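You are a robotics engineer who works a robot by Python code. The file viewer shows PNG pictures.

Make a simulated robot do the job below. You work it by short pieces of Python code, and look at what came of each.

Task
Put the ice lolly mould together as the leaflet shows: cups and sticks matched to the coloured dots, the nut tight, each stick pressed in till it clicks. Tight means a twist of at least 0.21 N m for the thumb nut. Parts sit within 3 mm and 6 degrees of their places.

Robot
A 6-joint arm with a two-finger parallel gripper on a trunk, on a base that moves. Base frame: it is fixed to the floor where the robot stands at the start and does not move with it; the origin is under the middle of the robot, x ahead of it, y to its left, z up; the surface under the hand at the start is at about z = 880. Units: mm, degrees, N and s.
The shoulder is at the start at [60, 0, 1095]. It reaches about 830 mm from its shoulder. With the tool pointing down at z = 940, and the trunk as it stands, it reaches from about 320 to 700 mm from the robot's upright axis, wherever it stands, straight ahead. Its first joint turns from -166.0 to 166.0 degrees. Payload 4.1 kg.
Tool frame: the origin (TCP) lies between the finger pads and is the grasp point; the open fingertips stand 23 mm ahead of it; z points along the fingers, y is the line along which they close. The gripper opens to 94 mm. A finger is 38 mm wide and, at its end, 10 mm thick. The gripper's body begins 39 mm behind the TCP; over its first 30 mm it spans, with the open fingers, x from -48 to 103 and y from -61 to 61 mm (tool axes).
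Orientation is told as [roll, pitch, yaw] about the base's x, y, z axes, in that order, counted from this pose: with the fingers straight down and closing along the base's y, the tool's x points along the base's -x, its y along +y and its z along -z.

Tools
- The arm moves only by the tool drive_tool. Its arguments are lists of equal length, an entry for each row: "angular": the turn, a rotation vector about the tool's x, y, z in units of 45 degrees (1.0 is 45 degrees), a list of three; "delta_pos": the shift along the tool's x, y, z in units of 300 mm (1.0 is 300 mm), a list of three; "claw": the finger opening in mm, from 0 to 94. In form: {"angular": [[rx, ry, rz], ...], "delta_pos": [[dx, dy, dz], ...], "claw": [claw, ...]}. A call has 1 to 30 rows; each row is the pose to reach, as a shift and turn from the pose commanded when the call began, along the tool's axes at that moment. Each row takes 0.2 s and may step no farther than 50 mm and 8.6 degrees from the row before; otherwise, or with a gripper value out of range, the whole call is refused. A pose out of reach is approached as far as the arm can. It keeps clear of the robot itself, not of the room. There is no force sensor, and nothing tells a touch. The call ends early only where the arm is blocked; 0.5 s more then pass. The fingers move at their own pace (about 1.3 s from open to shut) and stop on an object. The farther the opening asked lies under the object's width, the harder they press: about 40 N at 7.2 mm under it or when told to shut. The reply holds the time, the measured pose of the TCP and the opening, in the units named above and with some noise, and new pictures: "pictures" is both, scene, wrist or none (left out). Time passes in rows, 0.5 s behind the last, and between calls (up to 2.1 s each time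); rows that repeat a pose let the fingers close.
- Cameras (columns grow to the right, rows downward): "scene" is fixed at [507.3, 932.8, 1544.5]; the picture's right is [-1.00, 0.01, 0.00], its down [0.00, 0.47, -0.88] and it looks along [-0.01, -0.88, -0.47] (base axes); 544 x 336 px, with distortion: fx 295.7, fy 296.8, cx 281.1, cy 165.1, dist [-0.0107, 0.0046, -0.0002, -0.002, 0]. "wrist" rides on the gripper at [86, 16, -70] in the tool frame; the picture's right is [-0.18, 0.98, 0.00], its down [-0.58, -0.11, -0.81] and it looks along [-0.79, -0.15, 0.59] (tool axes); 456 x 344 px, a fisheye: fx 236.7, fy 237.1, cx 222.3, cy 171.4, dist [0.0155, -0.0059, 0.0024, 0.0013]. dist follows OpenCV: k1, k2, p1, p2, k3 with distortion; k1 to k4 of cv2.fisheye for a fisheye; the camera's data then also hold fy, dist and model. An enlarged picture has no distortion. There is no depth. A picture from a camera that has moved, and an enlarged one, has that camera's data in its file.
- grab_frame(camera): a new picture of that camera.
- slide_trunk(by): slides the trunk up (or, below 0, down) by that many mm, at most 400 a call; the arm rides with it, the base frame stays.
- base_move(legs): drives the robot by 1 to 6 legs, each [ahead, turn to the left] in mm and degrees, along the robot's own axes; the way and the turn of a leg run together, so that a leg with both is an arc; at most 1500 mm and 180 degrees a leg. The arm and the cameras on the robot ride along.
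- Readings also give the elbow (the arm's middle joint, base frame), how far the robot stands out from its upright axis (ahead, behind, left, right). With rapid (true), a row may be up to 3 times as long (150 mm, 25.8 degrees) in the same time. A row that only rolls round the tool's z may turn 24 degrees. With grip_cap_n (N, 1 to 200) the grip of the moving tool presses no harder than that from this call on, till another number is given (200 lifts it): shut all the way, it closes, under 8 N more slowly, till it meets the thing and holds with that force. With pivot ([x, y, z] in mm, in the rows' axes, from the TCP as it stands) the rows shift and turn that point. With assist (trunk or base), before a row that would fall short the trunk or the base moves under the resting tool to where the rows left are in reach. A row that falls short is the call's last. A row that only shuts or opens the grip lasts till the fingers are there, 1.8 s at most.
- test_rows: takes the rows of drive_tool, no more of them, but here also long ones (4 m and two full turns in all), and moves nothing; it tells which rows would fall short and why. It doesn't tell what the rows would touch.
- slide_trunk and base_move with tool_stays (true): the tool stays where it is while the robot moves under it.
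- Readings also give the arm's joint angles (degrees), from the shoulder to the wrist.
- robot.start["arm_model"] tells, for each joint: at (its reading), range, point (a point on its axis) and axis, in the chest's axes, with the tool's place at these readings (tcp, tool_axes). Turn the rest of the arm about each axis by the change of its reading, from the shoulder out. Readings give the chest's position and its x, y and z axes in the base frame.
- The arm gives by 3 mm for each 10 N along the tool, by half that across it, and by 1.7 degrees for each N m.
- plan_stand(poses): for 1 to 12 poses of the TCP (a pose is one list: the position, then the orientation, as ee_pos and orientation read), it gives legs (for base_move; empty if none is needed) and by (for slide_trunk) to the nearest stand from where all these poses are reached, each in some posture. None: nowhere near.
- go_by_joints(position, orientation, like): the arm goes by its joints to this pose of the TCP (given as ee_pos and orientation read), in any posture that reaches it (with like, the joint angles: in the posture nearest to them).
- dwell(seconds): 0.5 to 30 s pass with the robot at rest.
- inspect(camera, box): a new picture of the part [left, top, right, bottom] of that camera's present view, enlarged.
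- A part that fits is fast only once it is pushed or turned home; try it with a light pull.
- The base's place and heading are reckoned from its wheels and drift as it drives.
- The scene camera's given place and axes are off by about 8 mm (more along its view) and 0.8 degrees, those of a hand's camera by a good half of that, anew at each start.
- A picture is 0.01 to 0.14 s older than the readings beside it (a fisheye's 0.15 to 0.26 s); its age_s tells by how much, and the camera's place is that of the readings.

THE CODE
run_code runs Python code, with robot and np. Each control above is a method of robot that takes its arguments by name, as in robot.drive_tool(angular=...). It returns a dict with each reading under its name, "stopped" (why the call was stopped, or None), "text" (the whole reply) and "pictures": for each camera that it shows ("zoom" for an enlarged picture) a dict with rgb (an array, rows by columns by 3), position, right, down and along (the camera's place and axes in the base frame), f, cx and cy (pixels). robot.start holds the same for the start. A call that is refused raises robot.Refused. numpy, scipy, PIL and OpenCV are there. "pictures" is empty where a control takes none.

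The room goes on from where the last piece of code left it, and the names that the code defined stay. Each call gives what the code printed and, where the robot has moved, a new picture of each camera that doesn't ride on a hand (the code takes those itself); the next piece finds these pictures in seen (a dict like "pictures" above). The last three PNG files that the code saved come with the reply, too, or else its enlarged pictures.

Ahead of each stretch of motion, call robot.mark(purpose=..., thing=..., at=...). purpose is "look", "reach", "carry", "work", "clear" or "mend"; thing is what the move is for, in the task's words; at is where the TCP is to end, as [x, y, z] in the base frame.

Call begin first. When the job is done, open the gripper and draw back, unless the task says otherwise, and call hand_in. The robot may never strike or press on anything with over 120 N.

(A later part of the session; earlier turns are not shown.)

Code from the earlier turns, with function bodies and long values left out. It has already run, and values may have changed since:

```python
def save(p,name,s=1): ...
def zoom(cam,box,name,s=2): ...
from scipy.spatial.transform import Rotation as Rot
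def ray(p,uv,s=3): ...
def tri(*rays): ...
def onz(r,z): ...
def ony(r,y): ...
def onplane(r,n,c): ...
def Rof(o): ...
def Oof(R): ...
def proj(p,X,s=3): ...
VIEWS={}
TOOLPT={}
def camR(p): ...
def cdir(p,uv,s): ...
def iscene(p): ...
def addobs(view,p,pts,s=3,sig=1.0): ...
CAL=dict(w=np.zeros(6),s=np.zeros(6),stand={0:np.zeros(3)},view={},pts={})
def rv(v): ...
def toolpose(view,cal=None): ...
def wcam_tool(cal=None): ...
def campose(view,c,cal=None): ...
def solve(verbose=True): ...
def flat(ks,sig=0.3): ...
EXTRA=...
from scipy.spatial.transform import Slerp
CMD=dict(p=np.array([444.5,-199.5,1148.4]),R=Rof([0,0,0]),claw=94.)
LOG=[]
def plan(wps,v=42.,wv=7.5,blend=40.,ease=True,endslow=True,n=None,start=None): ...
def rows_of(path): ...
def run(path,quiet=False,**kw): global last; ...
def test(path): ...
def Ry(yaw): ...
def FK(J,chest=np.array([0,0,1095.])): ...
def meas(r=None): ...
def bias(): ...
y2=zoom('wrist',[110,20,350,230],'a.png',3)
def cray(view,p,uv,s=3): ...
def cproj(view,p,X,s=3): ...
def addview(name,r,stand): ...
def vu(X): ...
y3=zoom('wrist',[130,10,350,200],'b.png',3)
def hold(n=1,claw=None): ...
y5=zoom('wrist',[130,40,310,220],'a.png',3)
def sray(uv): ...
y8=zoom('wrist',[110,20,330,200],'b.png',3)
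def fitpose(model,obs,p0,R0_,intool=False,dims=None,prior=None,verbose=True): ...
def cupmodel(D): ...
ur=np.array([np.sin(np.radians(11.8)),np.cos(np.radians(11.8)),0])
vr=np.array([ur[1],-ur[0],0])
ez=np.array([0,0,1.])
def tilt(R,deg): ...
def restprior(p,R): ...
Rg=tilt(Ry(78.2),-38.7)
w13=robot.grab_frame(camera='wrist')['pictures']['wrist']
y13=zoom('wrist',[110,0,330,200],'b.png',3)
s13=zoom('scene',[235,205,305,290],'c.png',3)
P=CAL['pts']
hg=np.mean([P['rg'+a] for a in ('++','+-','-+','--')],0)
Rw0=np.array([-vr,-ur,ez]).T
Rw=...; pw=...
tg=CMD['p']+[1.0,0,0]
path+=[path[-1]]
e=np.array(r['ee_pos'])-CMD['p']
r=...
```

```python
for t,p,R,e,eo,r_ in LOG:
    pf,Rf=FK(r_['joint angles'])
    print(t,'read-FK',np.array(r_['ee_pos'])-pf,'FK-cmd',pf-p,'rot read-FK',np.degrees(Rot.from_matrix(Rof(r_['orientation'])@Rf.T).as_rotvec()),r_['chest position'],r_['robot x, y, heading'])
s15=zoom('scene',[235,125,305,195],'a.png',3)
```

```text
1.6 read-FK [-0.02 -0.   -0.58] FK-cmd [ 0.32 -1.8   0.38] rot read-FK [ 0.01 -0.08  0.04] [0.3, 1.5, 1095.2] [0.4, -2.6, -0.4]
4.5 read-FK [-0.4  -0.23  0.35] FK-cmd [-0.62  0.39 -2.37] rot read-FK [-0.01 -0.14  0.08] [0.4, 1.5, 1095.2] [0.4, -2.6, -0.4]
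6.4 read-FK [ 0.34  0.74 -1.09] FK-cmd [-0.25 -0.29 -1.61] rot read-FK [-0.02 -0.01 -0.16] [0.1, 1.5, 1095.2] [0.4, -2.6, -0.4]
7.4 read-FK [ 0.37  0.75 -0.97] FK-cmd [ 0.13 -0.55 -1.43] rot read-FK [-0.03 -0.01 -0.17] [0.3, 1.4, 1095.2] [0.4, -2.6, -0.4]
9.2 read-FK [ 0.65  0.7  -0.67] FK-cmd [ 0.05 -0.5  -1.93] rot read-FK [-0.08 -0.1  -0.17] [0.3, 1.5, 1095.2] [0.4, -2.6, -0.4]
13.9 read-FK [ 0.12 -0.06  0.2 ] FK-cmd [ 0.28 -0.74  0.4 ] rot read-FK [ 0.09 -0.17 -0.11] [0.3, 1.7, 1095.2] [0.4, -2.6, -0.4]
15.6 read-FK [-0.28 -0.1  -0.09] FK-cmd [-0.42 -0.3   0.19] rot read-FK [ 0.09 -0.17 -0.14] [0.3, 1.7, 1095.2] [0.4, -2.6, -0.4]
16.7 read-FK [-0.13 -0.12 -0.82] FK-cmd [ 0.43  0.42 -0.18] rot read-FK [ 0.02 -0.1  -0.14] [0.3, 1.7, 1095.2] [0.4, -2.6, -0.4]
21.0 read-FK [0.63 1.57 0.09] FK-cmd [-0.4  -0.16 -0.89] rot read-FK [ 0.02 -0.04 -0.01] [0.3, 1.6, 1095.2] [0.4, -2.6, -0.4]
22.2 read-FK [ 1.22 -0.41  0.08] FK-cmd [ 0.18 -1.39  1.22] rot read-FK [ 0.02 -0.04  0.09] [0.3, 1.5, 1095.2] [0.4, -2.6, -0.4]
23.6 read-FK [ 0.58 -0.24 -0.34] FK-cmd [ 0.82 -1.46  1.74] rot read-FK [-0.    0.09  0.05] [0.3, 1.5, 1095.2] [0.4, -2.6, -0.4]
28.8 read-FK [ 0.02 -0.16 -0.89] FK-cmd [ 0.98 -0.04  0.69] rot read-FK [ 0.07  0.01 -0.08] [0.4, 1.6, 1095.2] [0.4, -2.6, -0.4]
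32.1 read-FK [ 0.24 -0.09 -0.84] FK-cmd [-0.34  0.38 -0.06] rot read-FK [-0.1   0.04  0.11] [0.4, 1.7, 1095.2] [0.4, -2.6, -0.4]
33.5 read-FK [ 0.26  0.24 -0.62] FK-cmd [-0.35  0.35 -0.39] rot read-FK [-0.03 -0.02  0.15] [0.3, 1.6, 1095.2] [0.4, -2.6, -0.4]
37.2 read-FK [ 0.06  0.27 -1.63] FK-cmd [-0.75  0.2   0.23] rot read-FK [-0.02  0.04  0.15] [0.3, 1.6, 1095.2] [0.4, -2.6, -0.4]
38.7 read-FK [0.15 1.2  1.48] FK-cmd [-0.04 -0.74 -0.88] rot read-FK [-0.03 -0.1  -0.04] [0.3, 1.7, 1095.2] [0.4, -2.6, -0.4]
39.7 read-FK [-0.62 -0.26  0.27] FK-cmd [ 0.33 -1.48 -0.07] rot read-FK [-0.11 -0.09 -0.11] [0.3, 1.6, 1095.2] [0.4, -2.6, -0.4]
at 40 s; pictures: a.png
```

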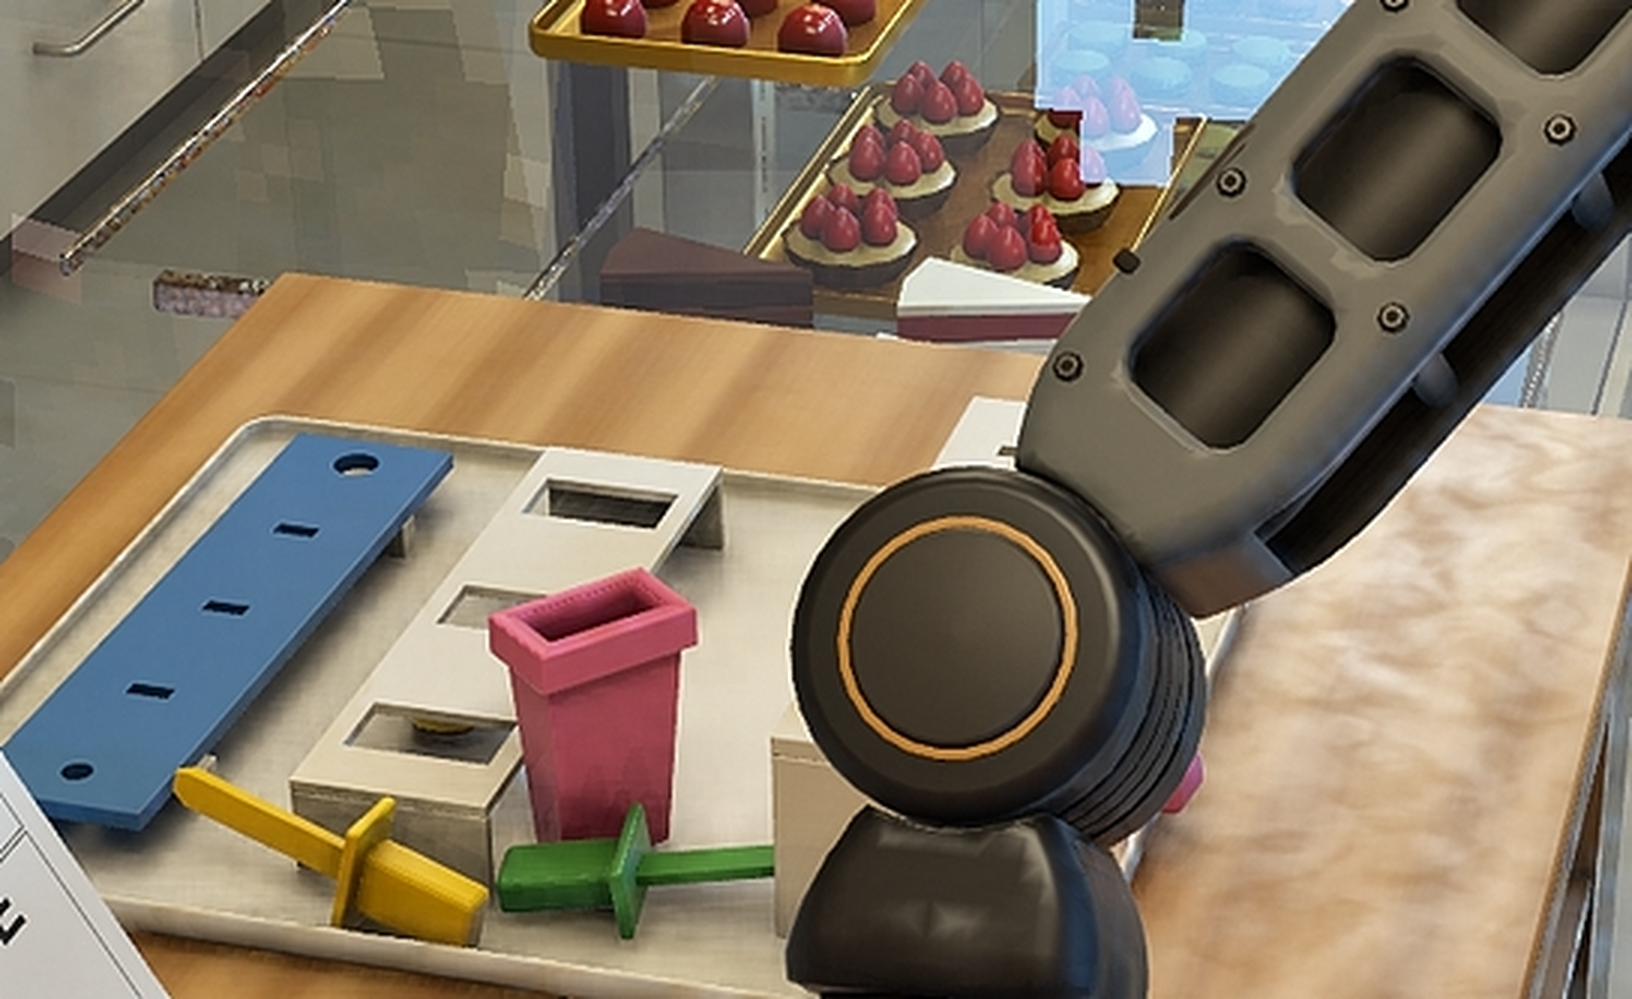

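```python
r=robot.slide_trunk(by=50); last=r; print(r['ee_pos'],r['chest position'],r['stopped'])
CMD['p']=CMD['p']+[0,0,r['chest position'][2]-1095.2]
pcw=(P['pcup b']+P['pcup d'])/2+[0.3,-1.3,0]; d=P['pcup d']-P['pcup a']; yawp=np.degrees(np.arctan2(d[1],d[0])); print(pcw,yawp)
th=np.radians(-14.7); tb=np.array([70/th*np.sin(th),70/th*(1-np.cos(th)),0]); print(tb)
pre=rv([0,0,-th])@(np.array([pcw[0],pcw[1],1040])-tb)
path=plan([(CMD['p']+[-3,-15,22],Rg,58),(pre,Ry(yawp+14.7),56)],v=46)
print(pre,len(path),test(path))
robot.mark(purpose='reach',thing='pink cup',at=[pcw[0],pcw[1],974])
r=run(path)
r=robot.base_move(legs=[[70,-14.7]]); last=r; print(r['text'])
```

```text
[518.8, 324.5, 1041.3] [0.5, -0.9, 1144.0] None
[ 607.08 -110.34  961.66] 34.66577970138864
[69.23 -8.93  0.  ]
[ 545.97   38.39 1040.  ] 9 every row is in reach
t 43.3 pos [547.4, 37.1, 1039.6] ori [0.2, 0.0, 49.3] gap 55.6 err [ 1.43 -1.29 -0.4 ] [ 0.13  0.15 -0.07] J [-4.4, 32.3, 0.0, 94.4, 0.1, 53.4, -45.0] stopped None
time: 44.8
ee_pos: [609.7, -109.2, 1040.3]
orientation: [0.2, 0.0, 34.8]
finger_gap: 55.6
joint angles: [-4.4, 32.2, 0.0, 94.5, 0.1, 53.4, -45.0]
elbow: [322.2, -57.6, 1392.1]
trunk travel left (down, up): [-575.0, 15.0]
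robot x, y, heading: [72.2, -10.7, -14.8]
stands out: [602.0, 263.0, 280.0, 268.0]
chest position: [69.8, -7.5, 1145.5]
chest axes: [[0.9679, -0.2514, -0.0005], [0.2514, 0.9679, 0.0001], [0.0004, -0.0002, 1.0]]
at 45 s; pictures: scene
```

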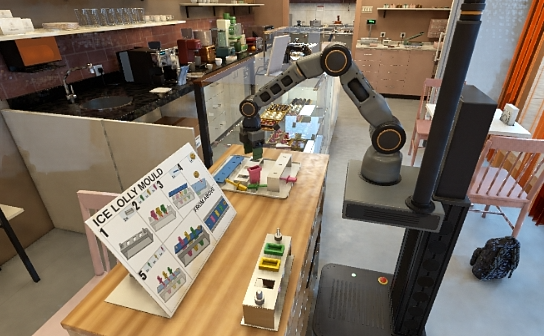

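```python
BASE={0:(np.array([0,0,1095.]),0.),1:(np.array([69.6,-9.0,1145.0]),-14.56)}
STAND=1
def FKw(r,stand):
    p,R=FK(r['joint angles'],np.zeros(3)); t,h=BASE[stand]; Rz=rv([0,0,np.radians(h)])
    return Rz@p+t,Rz@R
def est(r=None,stand=None):
    r=r or last; stand=STAND if stand is None else stand
    p,R=meas(r); p2,R2=FKw(r,stand)
    return .4*p+.6*p2,Slerp([0,1],Rot.from_matrix([R,R2]))(.6).as_matrix()
def addview(name,r,stand=None):
    stand=STAND if stand is None else stand
    p,R=est(r,stand); VIEWS[name]=dict(p=p,R=R,stand=stand)
Rz=rv([0,0,np.radians(-14.56)])
CMD['p']=Rz@CMD['p']+[69.6,-9,0]; CMD['R']=Rz@CMD['R']; print(CMD['p'],Oof(CMD['R']),FKw(last,1)[0])
addview('v15',last)
w15=robot.grab_frame(camera='wrist')['pictures']['wrist']; save(w15,'a.png',2)
y15=zoom('wrist',[60,0,330,200],'b.png',3)
s15=zoom('scene',[208,125,305,200],'c.png',3)
```

```text
[ 607.69 -109.1  1040.  ] [ 0.   -0.   34.81] [ 608.44 -110.   1040.73]
at 45 s; pictures: a.png, b.png, c.png
```

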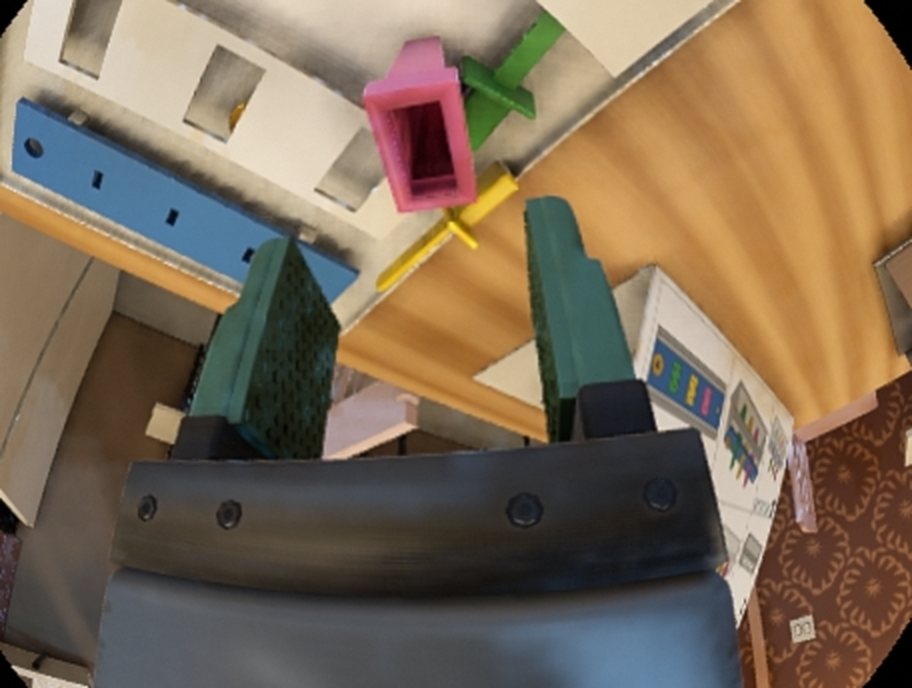

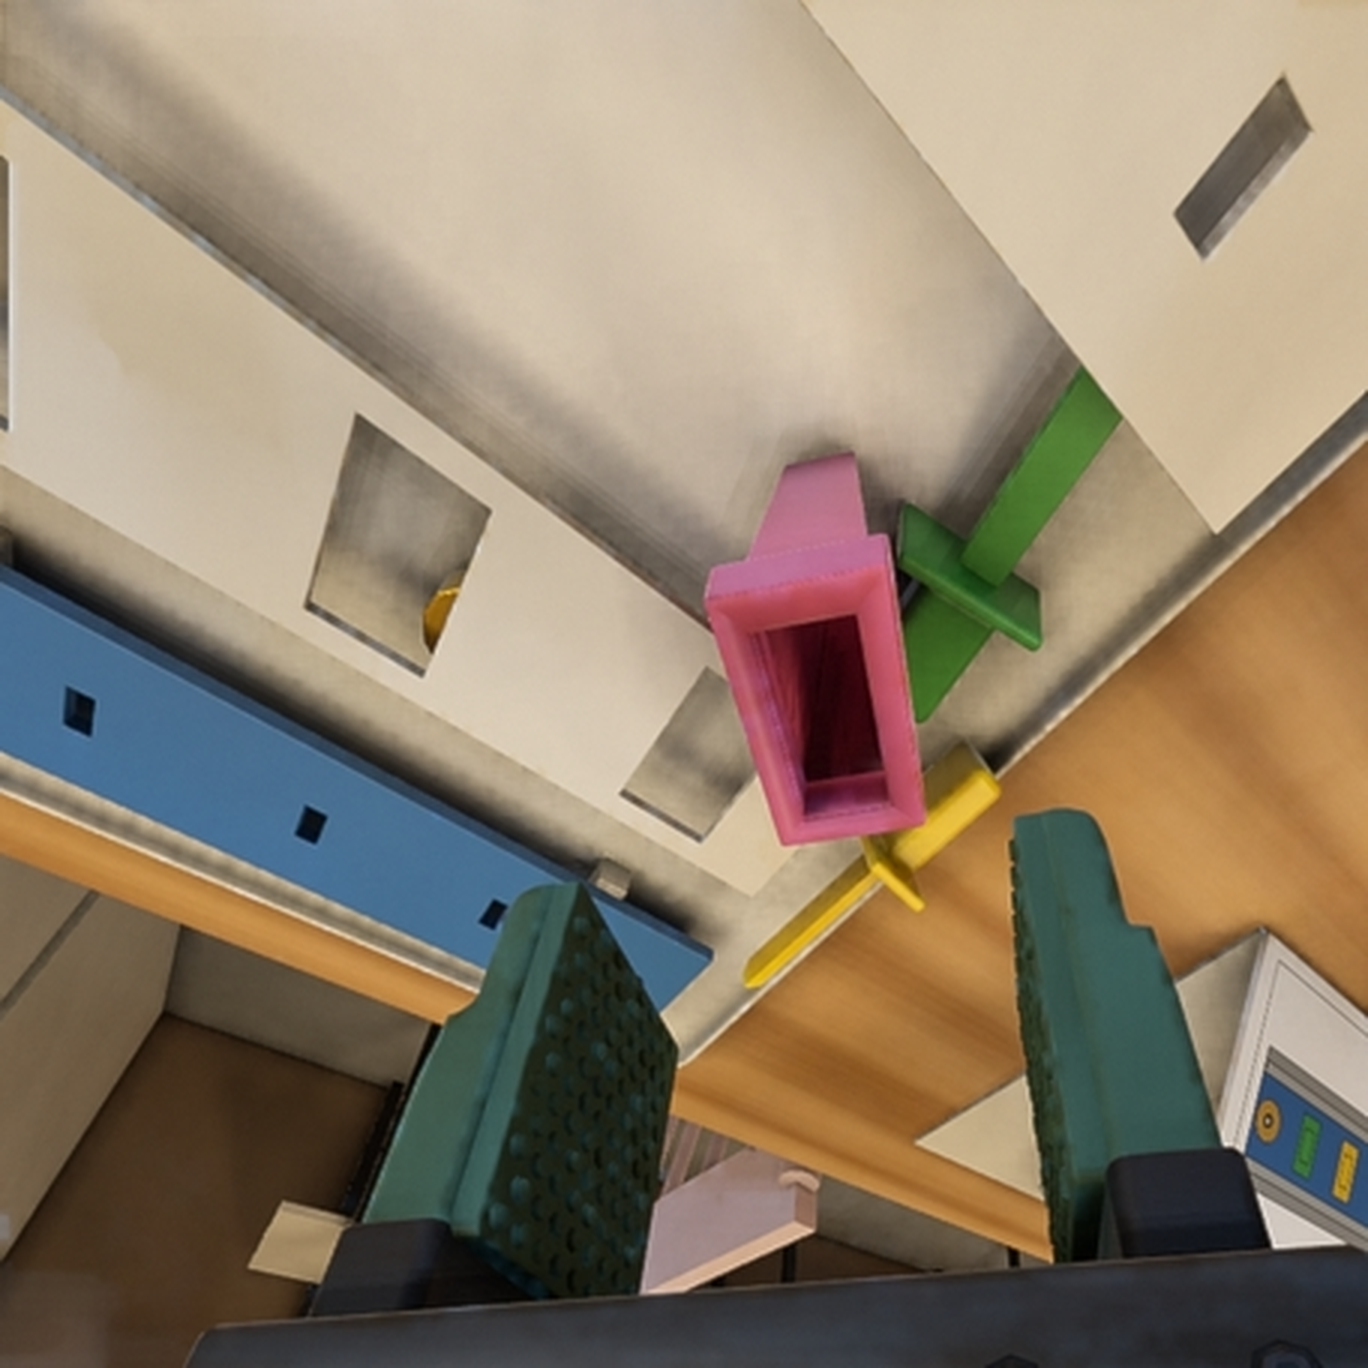

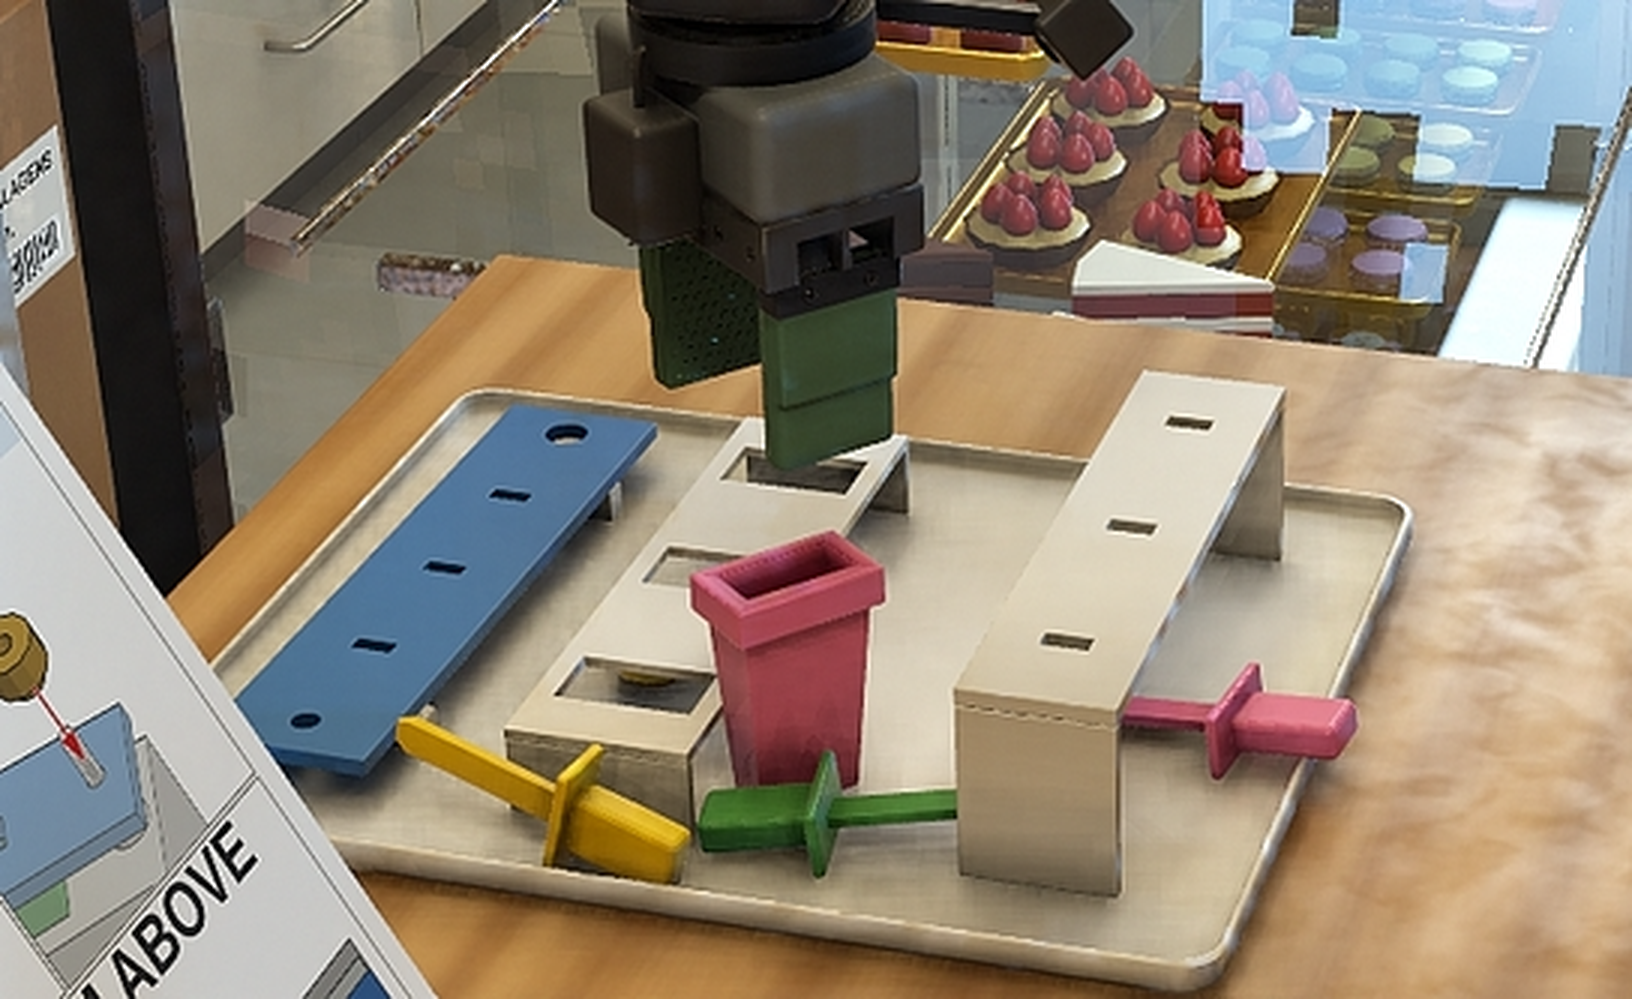

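```python
addobs('v15',s15,{'Lbig':(565,434),'Ls1':(510,495),'Ls2':(444,568),'Ls3':(373,646),'Lsmall':(305,720),'H1-+':(848,494),'H1++':(720,479),'H2+-':(669,548),'H2++':(641,580),'H3+-':(584,657),'H3++':(553,695),'B++':(505,729),'Ts3':(1067,642),'T++':(953,688),'T+-':(1144,371)},sig=1.3)
addobs('v15',y15,{'H2+-':(304,607),'H2++':(424,677),'H3+-':(619,794),'H3++':(701,842),'B++':(752,897),'Ls1':(80,712),'Ls2':(311,825),'Ls3':(492,913),'T++':(1218,535),'Ts3':(1242,168)},sig=1.5)
addobs('v3',y3,{'H1-+':(944,379),'H1++':(968,691),'Ls1':(1023,949),'Ls2':(1317,884)},sig=1.5)
addobs('v8',y8,{'H1-+':(784,981),'H1++':(711,1140),'Lbig':(463,1245),'Ls1':(670,1269),'Ls2':(882,1294),'T+-':(524,357)},sig=1.5)
addobs('v2',y2,{'Ls3':(859,1163),'Lsmall':(1025,1165)},sig=3)
addobs('v15',y15,{'Pa':(705,602),'Pb':(891,567),'Pc':(927,823),'Pd':(783,846)},sig=2.5)
addobs('v15',s15,{'Pd':(691,577),'Pa':(831,530),'Pb':(886,568),'Pc':(748,607)},sig=2.5)
g=55.6/2+.6
TOOLPT.update({'15fo+':((19,g+6.6,23),(.5,1,.5)),'15fo-':((-19,g+6.6,23),(.5,1,.5)),'15fR+':((18.7,g,22.9),(.5,.5,.5)),'15fL+':((18.7,-g,22.9),(.5,.5,.5))})
addobs('v15',s15,{'15fo+':(893,441),'15fo-':(780,472)},sig=2.5); addobs('v15',y15,{'15fR+':(1014,817),'15fL+':(582,881)},sig=2)
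EXTRA+=[flat(['Lbig','Ls1','Ls2','Ls3','Lsmall','lid_s2']),flat(['H1-+','H1++','H2+-','H2++','H3+-','H3++','B++','lb_+x+y']),flat(['Ts3','T++','T+-','tb_s2']),flat(['Pa','Pb','Pc','Pd','pcup a'],.6)]
solve(); P=CAL['pts']
for k in P:
    if k[0] in 'LHBTP': print(k,P[k],vu(P[k]))
def w2r(X,stand=None):
    s=CAL['stand'][STAND if stand is None else stand]; return rv([0,0,-s[2]])@(np.asarray(X,float)-[s[0],s[1],0])
def w2rR(R,stand=None):
    s=CAL['stand'][STAND if stand is None else stand]; return rv([0,0,-s[2]])@R
pcw=np.mean([P[k] for k in('Pa','Pb','Pc','Pd')],0); d=P['Pd']+P['Pc']-P['Pa']-P['Pb']; yawp=np.degrees(np.arctan2(d[1],d[0])); print(pcw,w2r(pcw),yawp,CAL['view']['v15'][:3])
```

```text
w [-0.46  5.66  5.27] [-0.3   0.56 -0.39] +- [0.42 0.4  0.47] [0.14 0.14 0.09] 
s [1.5  3.89 1.77] [-0.59  0.13  0.06] +- [1.57 1.69 2.98] rms 0.39
stands {0: (array([0., 0.]), np.float64(0.0)), 1: (array([ 0.24, -0.65]), np.float64(-0.04))}
worst [('v0', 'w', 'tb_-x-y', np.float64(1.3)), ('v1', 's', '1fo-', np.float64(1.2)), ('v0', 's', 'tb_-x-y', np.float64(1.2)), ('v0', 's', 'rt++', np.float64(1.2)), ('v15', 's', 'Pc', np.float64(1.1)), ('v0', 's', 'lb_h1_-x+y', np.float64(1.1))]
B++ [ 695.26 -100.91  913.26] [696.63  90.99 913.26]
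H1++ [ 642.85 -264.46  913.24] [690.43 -80.64 913.24]
H1-+ [ 599.1  -252.43  913.31] [645.05 -80.9  913.31]
H2++ [ 662.75 -192.55  913.29] [690.13  -6.02 913.29]
H2+- [ 656.29 -216.59  913.25] [690.41 -30.91 913.25]
H3++ [ 682.54 -120.44  913.26] [689.67  68.75 913.26]
H3+- [ 675.9  -144.39  913.25] [689.76  43.89 913.25]
Lbig [ 703.98 -323.08  900.9 ] [ 765.14 -120.53  900.9 ]
Ls1 [ 717.72 -275.93  900.94] [765.61 -71.42 900.94]
Ls2 [ 732.89 -223.98  900.97] [766.15 -17.31 900.97]
Ls3 [ 748.21 -173.15  900.9 ] [767.15  35.78 900.9 ]
Lsmall [ 762.25 -126.57  900.95] [768.06  84.41 900.95]
Pa [ 595.56 -138.33  962.04] [610.77  27.99 962.04]
Pb [ 578.02 -113.06  962.1 ] [587.05  47.57 962.1 ]
Pc [617.94 -85.65 962.33] [618.07  84.76 962.33]
Pd [ 636.39 -109.77  962.01] [642.35  66.53 962.01]
T++ [555.59 -62.7  949.42] [551.83  89.98 949.42]
T+- [ 497.35 -273.44  949.38] [ 552.79 -128.65  949.38]
Ts3 [522.18 -90.31 949.37] [527.13  54.36 949.37]
[ 606.98 -111.7   962.12] [ 606.81 -110.64  962.12] 34.72081271553709 [ 0.   -0.   -0.05]
at 45 s; pictures: none, as the robot has not moved
```

```python
tg=w2r(pcw)+[-0.5,0,12.3]
path=plan([(tg,Ry(34.7),49)],v=22); path+=[path[-1]]
robot.mark(purpose='reach',thing='pink cup',at=tg.tolist())
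r=run(path); addview('v16',r); print(est()[0])
y16=zoom('wrist',[130,40,310,220],'a.png',2)
if abs(est()[0]-tg).max()<2.6:
    r=run(hold(2,28)); addview('v17',r)
    y17=zoom('wrist',[130,40,310,220],'b.png',2)
```

```text
t 46.6 pos [605.7, -109.8, 975.4] ori [0.3, 0.1, 34.8] gap 53.8 err [-0.61  0.84  0.98] [0.19 0.25 0.1 ] J [-4.2, 38.7, 0.0, 96.5, 0.1, 45.0, -45.3] stopped None
[ 605.68 -110.67  975.54]
t 48.0 pos [605.8, -109.6, 975.3] ori [0.2, 0.1, 34.8] gap 29.9 err [-0.51  1.04  0.88] [0.11 0.2  0.1 ] J [-4.2, 38.7, 0.0, 96.5, 0.1, 45.0, -45.2] stopped None
at 48 s; pictures: scene, a.png, b.png
```

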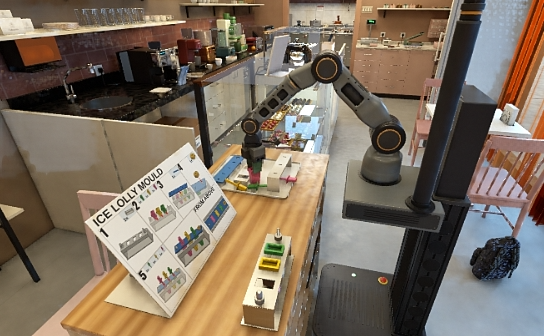

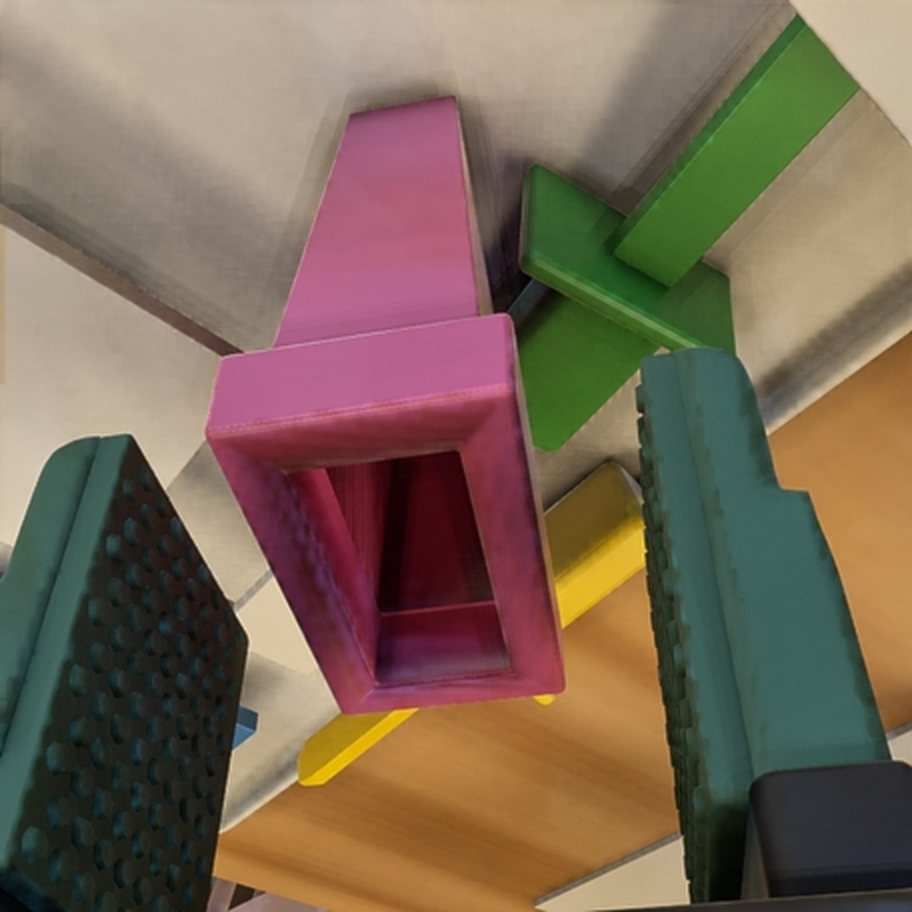

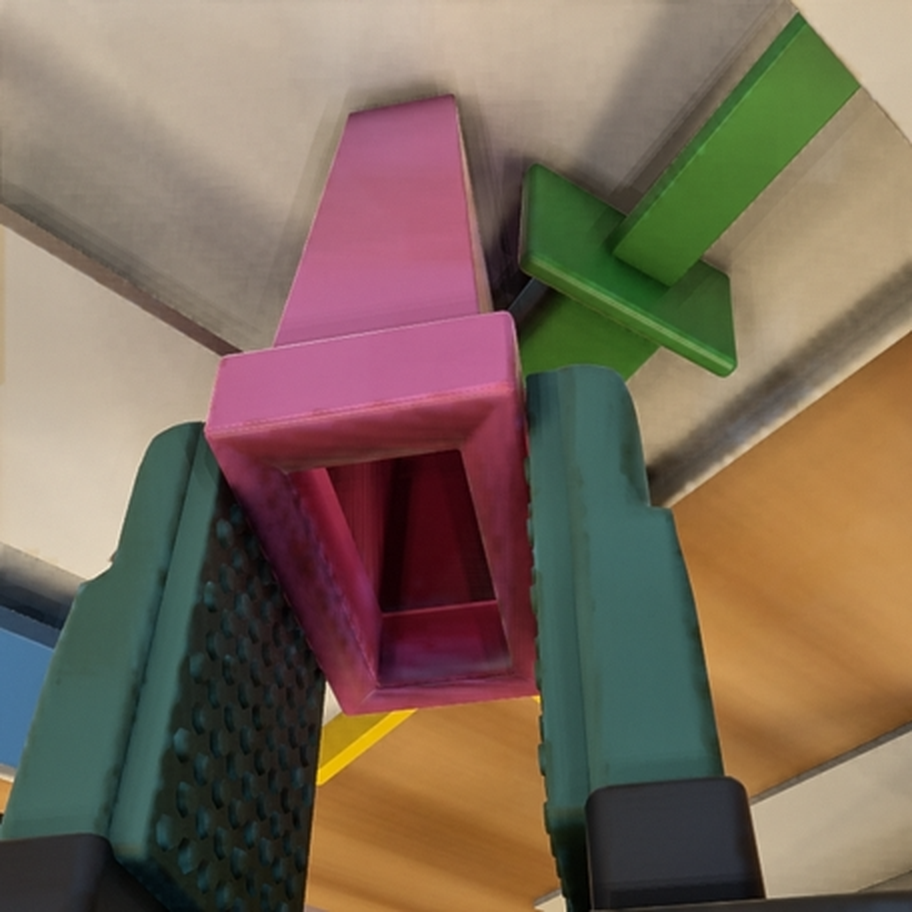

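```python
hp=np.mean([P['rp'+a] for a in ('++','+-','-+','--')],0); tg=w2r(hp)-1.0*vr; print(hp,tg)
p0=CMD['p'].copy()
path=plan([([p0[0],p0[1],1065],Ry(34),28),([556,280,1100],Ry(-8),28),([tg[0],tg[1],1085],Ry(-11.7),28),([tg[0],tg[1],1066],Ry(-11.7),28)],blend=40,v=46); path+=[path[-1]]
print(len(path),test(path))
robot.mark(purpose='carry',thing='pink cup',at=[tg[0],tg[1],984])
r=run(path); addview('v18',r)
y18=zoom('wrist',[50,0,330,170],'a.png',3)
s18=zoom('scene',[235,215,305,320],'b.png',3)
```

```text
[543.32 448.19 957.16] [541.79 449.42 957.16]
18 every row is in reach
t 51.9 pos [543.7, 450.1, 1068.9] ori [0.2, -0.1, -11.4] gap 29.9 err [1.91 0.68 2.9 ] [ 0.18 -0.14  0.3 ] J [-63.2, 61.6, 0.0, 37.0, 0.1, 81.2, 60.2] stopped None
at 52 s; pictures: scene, a.png, b.png
```

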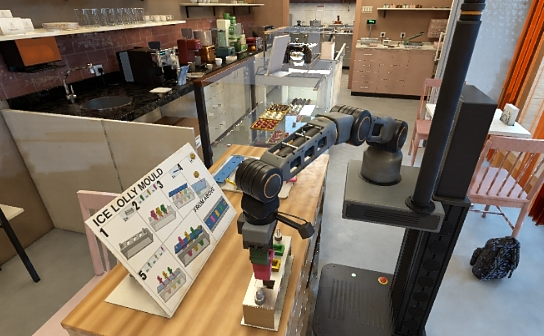

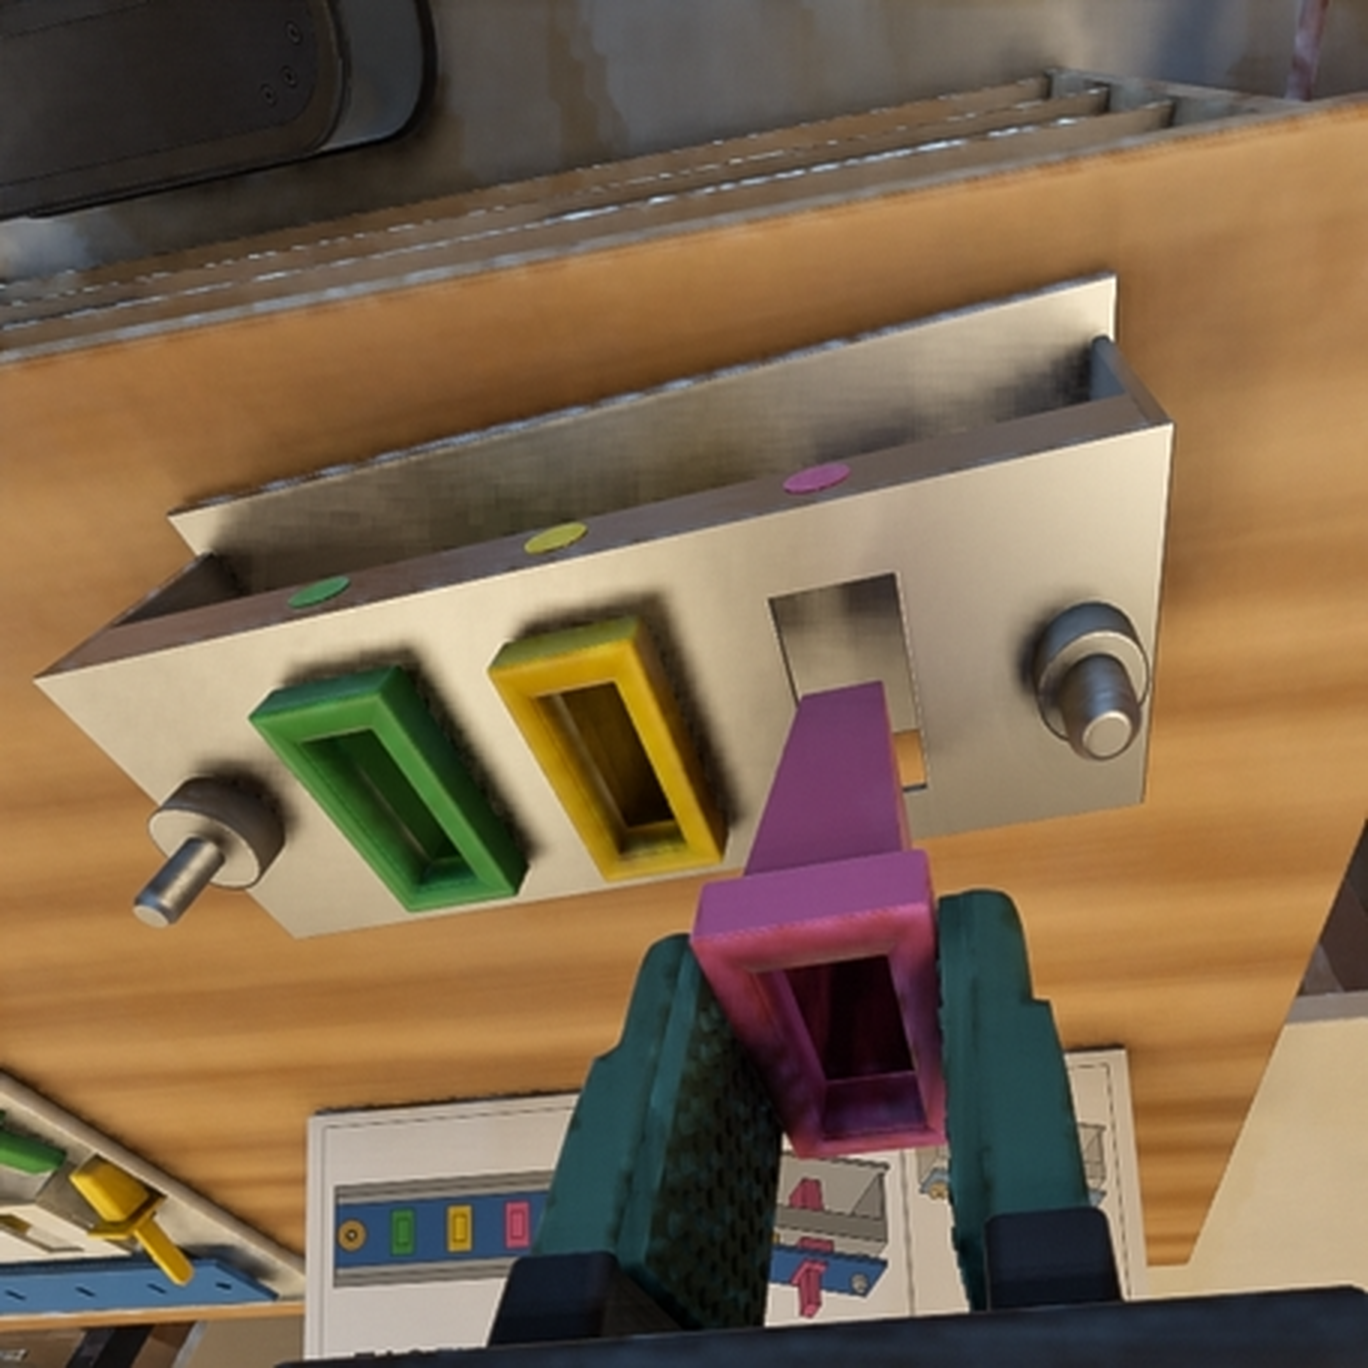

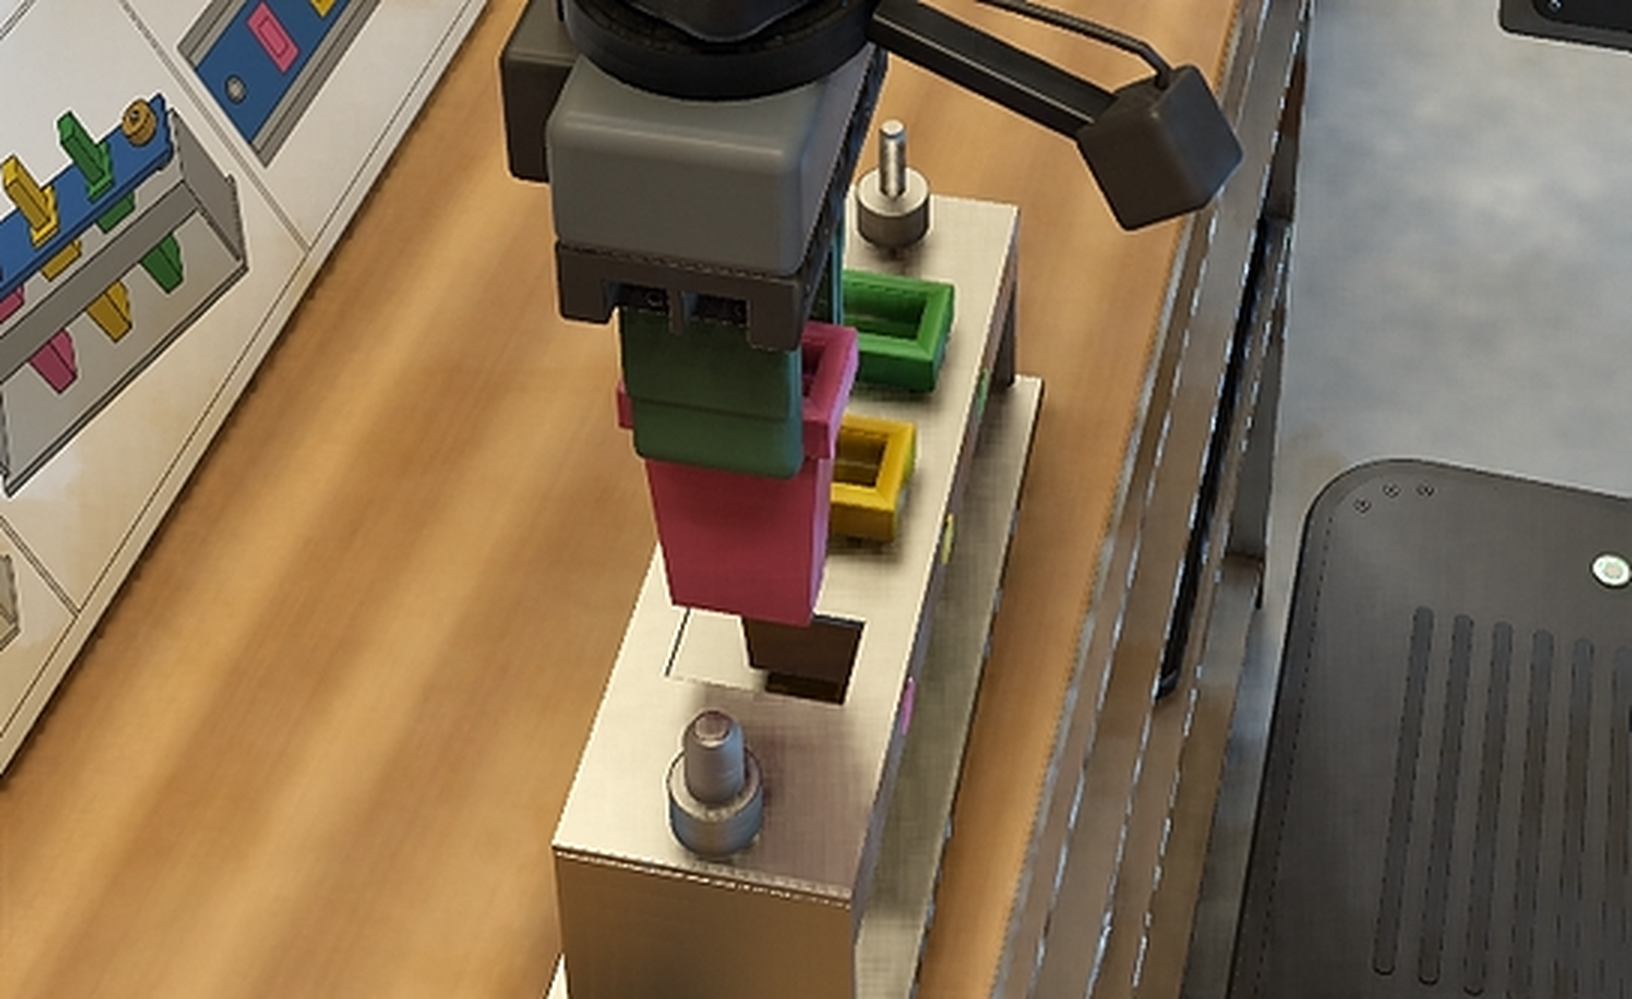

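```python
addobs('v18',y18,{'rt--':(34,681),'rt-+':(1173,424),'rt++':(1143,802),'rt+-':(295,937),'rp--':(768,598),'rp-+':(898,572),'rp++':(928,787),'stud':(151,915),'pin':(1107,735),'rb-+':(1116,274)},sig=1.3)
g=29.9/2+.6
TOOLPT.update({'18fo+':((19,g+6.6,23),(.5,1,.5)),'18fo-':((-19,g+6.6,23),(.5,1,.5))})
addobs('v18',s18,{'18fo+':(799,479),'18fo-':(636,455),'stud':(892,127),'pin':(713,726)},sig=2)
solve(); P=CAL['pts']; print(CAL['view']['v18'][:3],FKw(last,1)[0],P['stud'],P['pin'])
hp=np.mean([P['rp'+a] for a in ('++','+-','-+','--')],0)
Rw0=np.array([vr,ur,ez]).T
pw,Rw,D=fitpose(lambda D:cupmodel({'w':18,'n':8.8}),[('v18',y18,{'b--':(803,697),'b-+':(883,681),'r--':(702,885),'r-+':(926,848),'t--':(690,941),'t-+':(934,905),'t+-':(797,1160)},3),('v18',s18,{'b++':(672,603),'b-+':(809,625),'r-+':(830,459),'t--':(858,327),'r++':(618,426)},3)],np.array([543,448,1055.]),Rw0)
print(Rw,'hole',hp,'top',pw,'bottom',pw-78.3*Rw[:,2], 'tool',toolpose('v18')[0])
```

```text
w [-0.46  5.73  5.35] [-0.37  0.54 -0.43] +- [0.42 0.38 0.46] [0.13 0.13 0.09] 
s [0.91 3.97 1.69] [-0.59  0.09  0.11] +- [1.49 1.6  2.83] rms 0.41
stands {0: (array([0., 0.]), np.float64(0.0)), 1: (array([0.97, 1.16]), np.float64(-0.25))}
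worst [('v0', 'w', 'tb_-x-y', np.float64(1.3)), ('v1', 's', '1fo-', np.float64(1.2)), ('v0', 's', 'tb_-x-y', np.float64(1.2)), ('v15', 's', 'Pc', np.float64(1.1)), ('v0', 's', 'lb_h1_-x+y', np.float64(1.1)), ('v18', 's', '18fo+', np.float64(1.0))]
[ 0.07 -0.13  0.24] [ 544.32  449.59 1070.19] [511.18 293.62 994.35] [552.92 496.27 988.9 ]
fit p [ 547.14  448.55 1057.77] +- [0.22 0.27 0.34] [0.28 0.24 0.36] res [1.5, 0.9, 0.3, 0.4, 0.2, 0.2, 0.7, 1.1, 0.4, 0.3, 0.3, 0.1] {}
[[ 0.98  0.21 -0.  ]
 [-0.21  0.98  0.01]
 [ 0.01 -0.01  1.  ]] hole [543.35 448.26 957.18] top [ 547.14  448.55 1057.77] bottom [547.53 447.88 979.47] tool [ 547.09  448.43 1069.92]
at 52 s; pictures: none, as the robot has not moved
```

```python
want=np.array([540.3,449.6,984.5])
path=plan([([539.3,449.3,1048],Ry(-11.7),28),([539.5,449.4,1002],Ry(-11.7),28)],v=18,blend=8)
r=run(path); e=est()[0]-CMD['p']; print(e)
tg=want-0.7*e
path=plan([(tg,Ry(-11.7),28)],v=10); path+=[path[-1]]
r=run(path); addview('v19',r); print(est()[0])
y19=zoom('wrist',[110,20,350,200],'a.png',2)
s19=zoom('scene',[235,225,305,320],'b.png',2)
```

```text
t 53.4 pos [541.9, 451.2, 1005.1] ori [0.2, -0.1, -11.4] gap 29.9 err [2.4 1.8 3.1] [ 0.18 -0.14  0.3 ] J [-63.4, 63.8, 0.0, 44.0, 0.0, 71.9, 60.3] stopped None
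[2.17 0.64 3.03]
t 54.5 pos [540.9, 449.9, 983.1] ori [0.3, -0.1, -11.5] gap 29.9 err [2.12 0.75 0.72] [ 0.27 -0.16  0.2 ] J [-63.4, 65.0, 0.0, 45.4, 0.1, 69.3, 60.4] stopped None
[540.62 449.04 983.51]
at 55 s; pictures: scene, a.png, b.png
```

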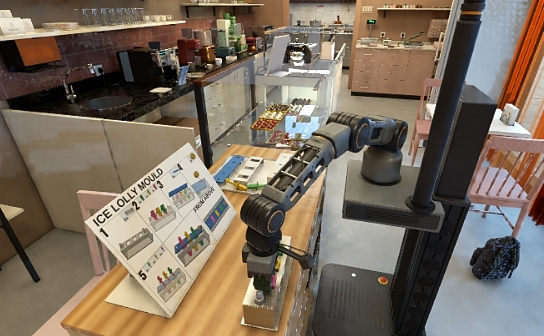

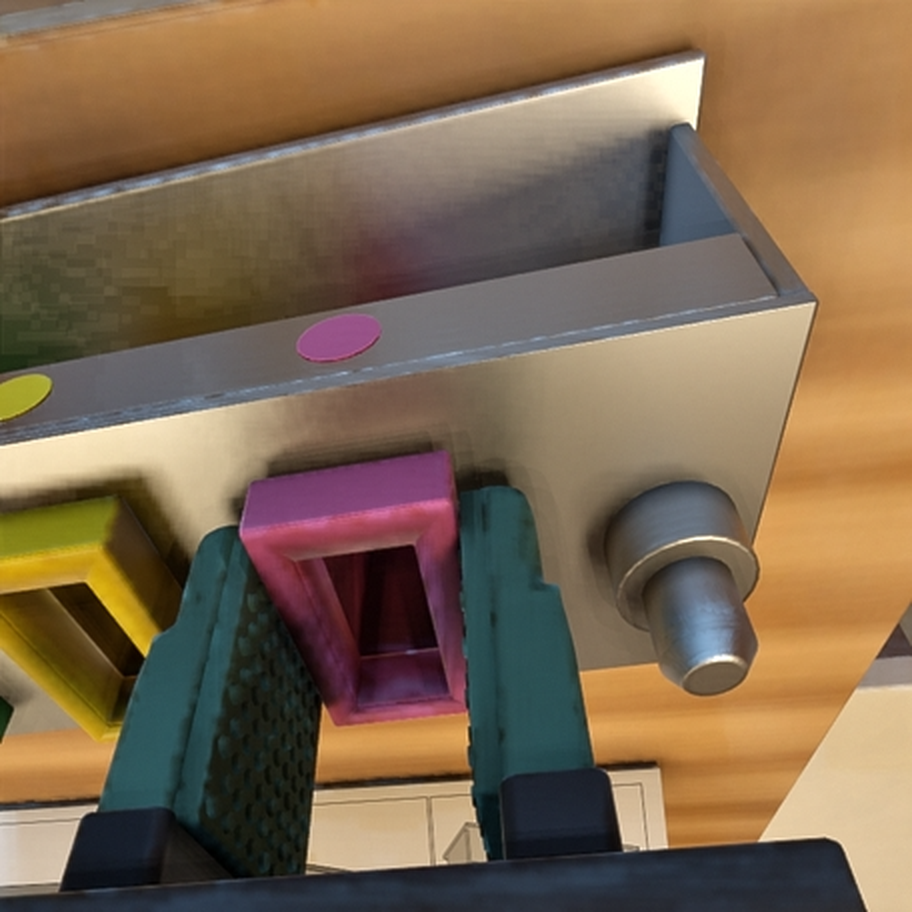

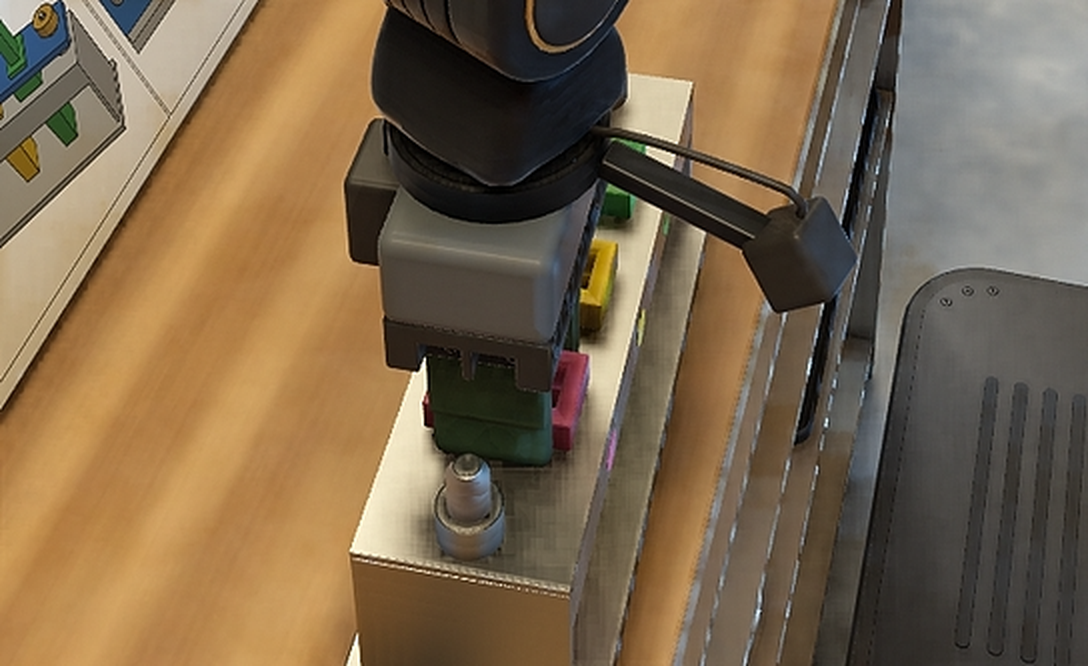

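```python
print('rim corner',tri(cray('v3',y3,(655,1131)),cray('v15',s15,(472,393))))
for z in (888,891,894):
    print(z,[vu(onz(cray('v3',y3,u),z))[:2] for u in [(700,1137),(1100,1060),(1360,1008)]],[vu(onz(cray('v15',s15,u),z))[:2] for u in [(440,415),(250,630)]],[vu(onz(cray('v15',y15,u),z))[:2] for u in [(0,785),(470,985)]])
print('bar+',vu(tri(cray('v15',y15,(615,872)),cray('v15',s15,(430,708)))[0]),'bar-',vu(onz(cray('v5',y5,(1160,765)),894.5)),vu(onz(cray('v5',y5,(1122,768)),894.5)),vu(onz(cray('v5',y5,(1195,755)),894.5)))
print('lid thick',tri(cray('v15',s15,(657,422)),cray('v8',y8,(393,1175))),onz(cray('v8',y8,(398,1155)),895))
lc=(P['Lbig']+P['Lsmall'])/2; d=P['Lsmall']-P['Lbig']; yl=np.degrees(np.arctan2(d[1],d[0])); print(lc,yl,np.linalg.norm(d),w2r(lc))
tg=w2r(lc)
for z in (913,960,1000): print(z,test([(np.array([tg[0],tg[1],z]),Ry(yl+.25),70)]))
```

```text
rim corner (array([ 746.67, -382.19,  887.53]), [0.7, 0.7])
888 [array([ 827.33, -154.49]), array([828.61, -51.65]), array([828.55,   5.9 ])] [array([ 826.77, -146.38]), array([822.53,  16.48])] [array([823.84, -93.33]), array([823.07,  43.93])]
891 [array([ 823.11, -153.68]), array([824.37, -52.55]), array([824.31,   4.03])] [array([ 824.07, -140.98]), array([819.86,  21.14])] [array([820.  , -91.97]), array([819.24,  43.4 ])]
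894 [array([ 818.9 , -152.87]), array([820.14, -53.46]), array([820.07,   2.17])] [array([ 821.38, -135.57]), array([817.19,  25.81])] [array([816.15, -90.61]), array([815.41,  42.87])]
bar+ [735.29  59.89 894.47] bar- [728.5  -98.43 894.5 ] [ 727.38 -103.16  894.5 ] [728.2  -93.97 894.5 ]
lid thick (array([ 672.38, -331.77,  901.29]), [0.1, 0.1]) [ 674.35 -332.1   895.  ]
[ 733.38 -224.96  901.11] 73.48950858157109 204.98934632741611 [ 733.4  -222.9   901.11]
913 every row is in reach
960 every row is in reach
1000 every row is in reach
at 55 s; pictures: scene
```

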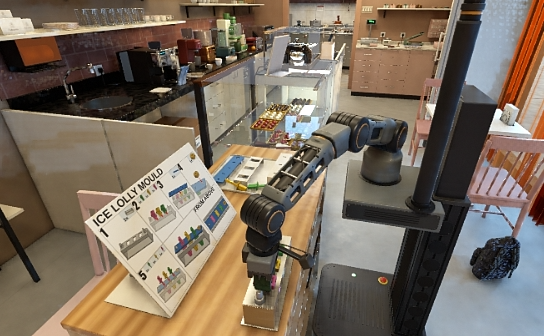

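```python
robot.mark(purpose='clear',thing='pink cup',at=[540,449,1040])
r=run(hold(2,39))
p0=CMD['p'].copy(); tg=w2r(lc)
path=plan([([p0[0],p0[1],1045],Ry(-11.7),42),([560,250,1050],Ry(12),52),([tg[0]-12,tg[1]+35,1000],Ry(yl+.25),72),([tg[0],tg[1],945],Ry(yl+.25),72)],blend=35,v=46); path+=[path[-1]]
print(len(path),test(path))
robot.mark(purpose='reach',thing='lid',at=[tg[0],tg[1],913])
r=run(path); addview('v20',r); print(est()[0])
w20=robot.grab_frame(camera='wrist')['pictures']['wrist']; save(w20,'a.png',2)
y20=zoom('wrist',[110,10,360,220],'b.png',3)
s20=zoom('scene',[225,220,315,336],'c.png',3)
```

```text
t 55.5 pos [540.5, 449.7, 982.1] ori [0.3, -0.1, -11.5] gap 39.2 err [ 1.72  0.55 -0.28] [ 0.27 -0.16  0.2 ] J [-63.5, 64.7, 0.0, 46.0, 0.1, 69.0, 60.4] stopped None
20 every row is in reach
t 60.3 pos [733.8, -221.9, 942.9] ori [0.0, 0.1, 73.8] gap 71.8 err [ 0.4  1.  -2.1] [-0.1   0.03  0.06] J [3.6, 72.4, 0.0, 38.0, 0.0, 69.6, -92.1] stopped None
[ 733.16 -222.3   943.89]
at 60 s; pictures: scene, a.png, b.png, c.png
```

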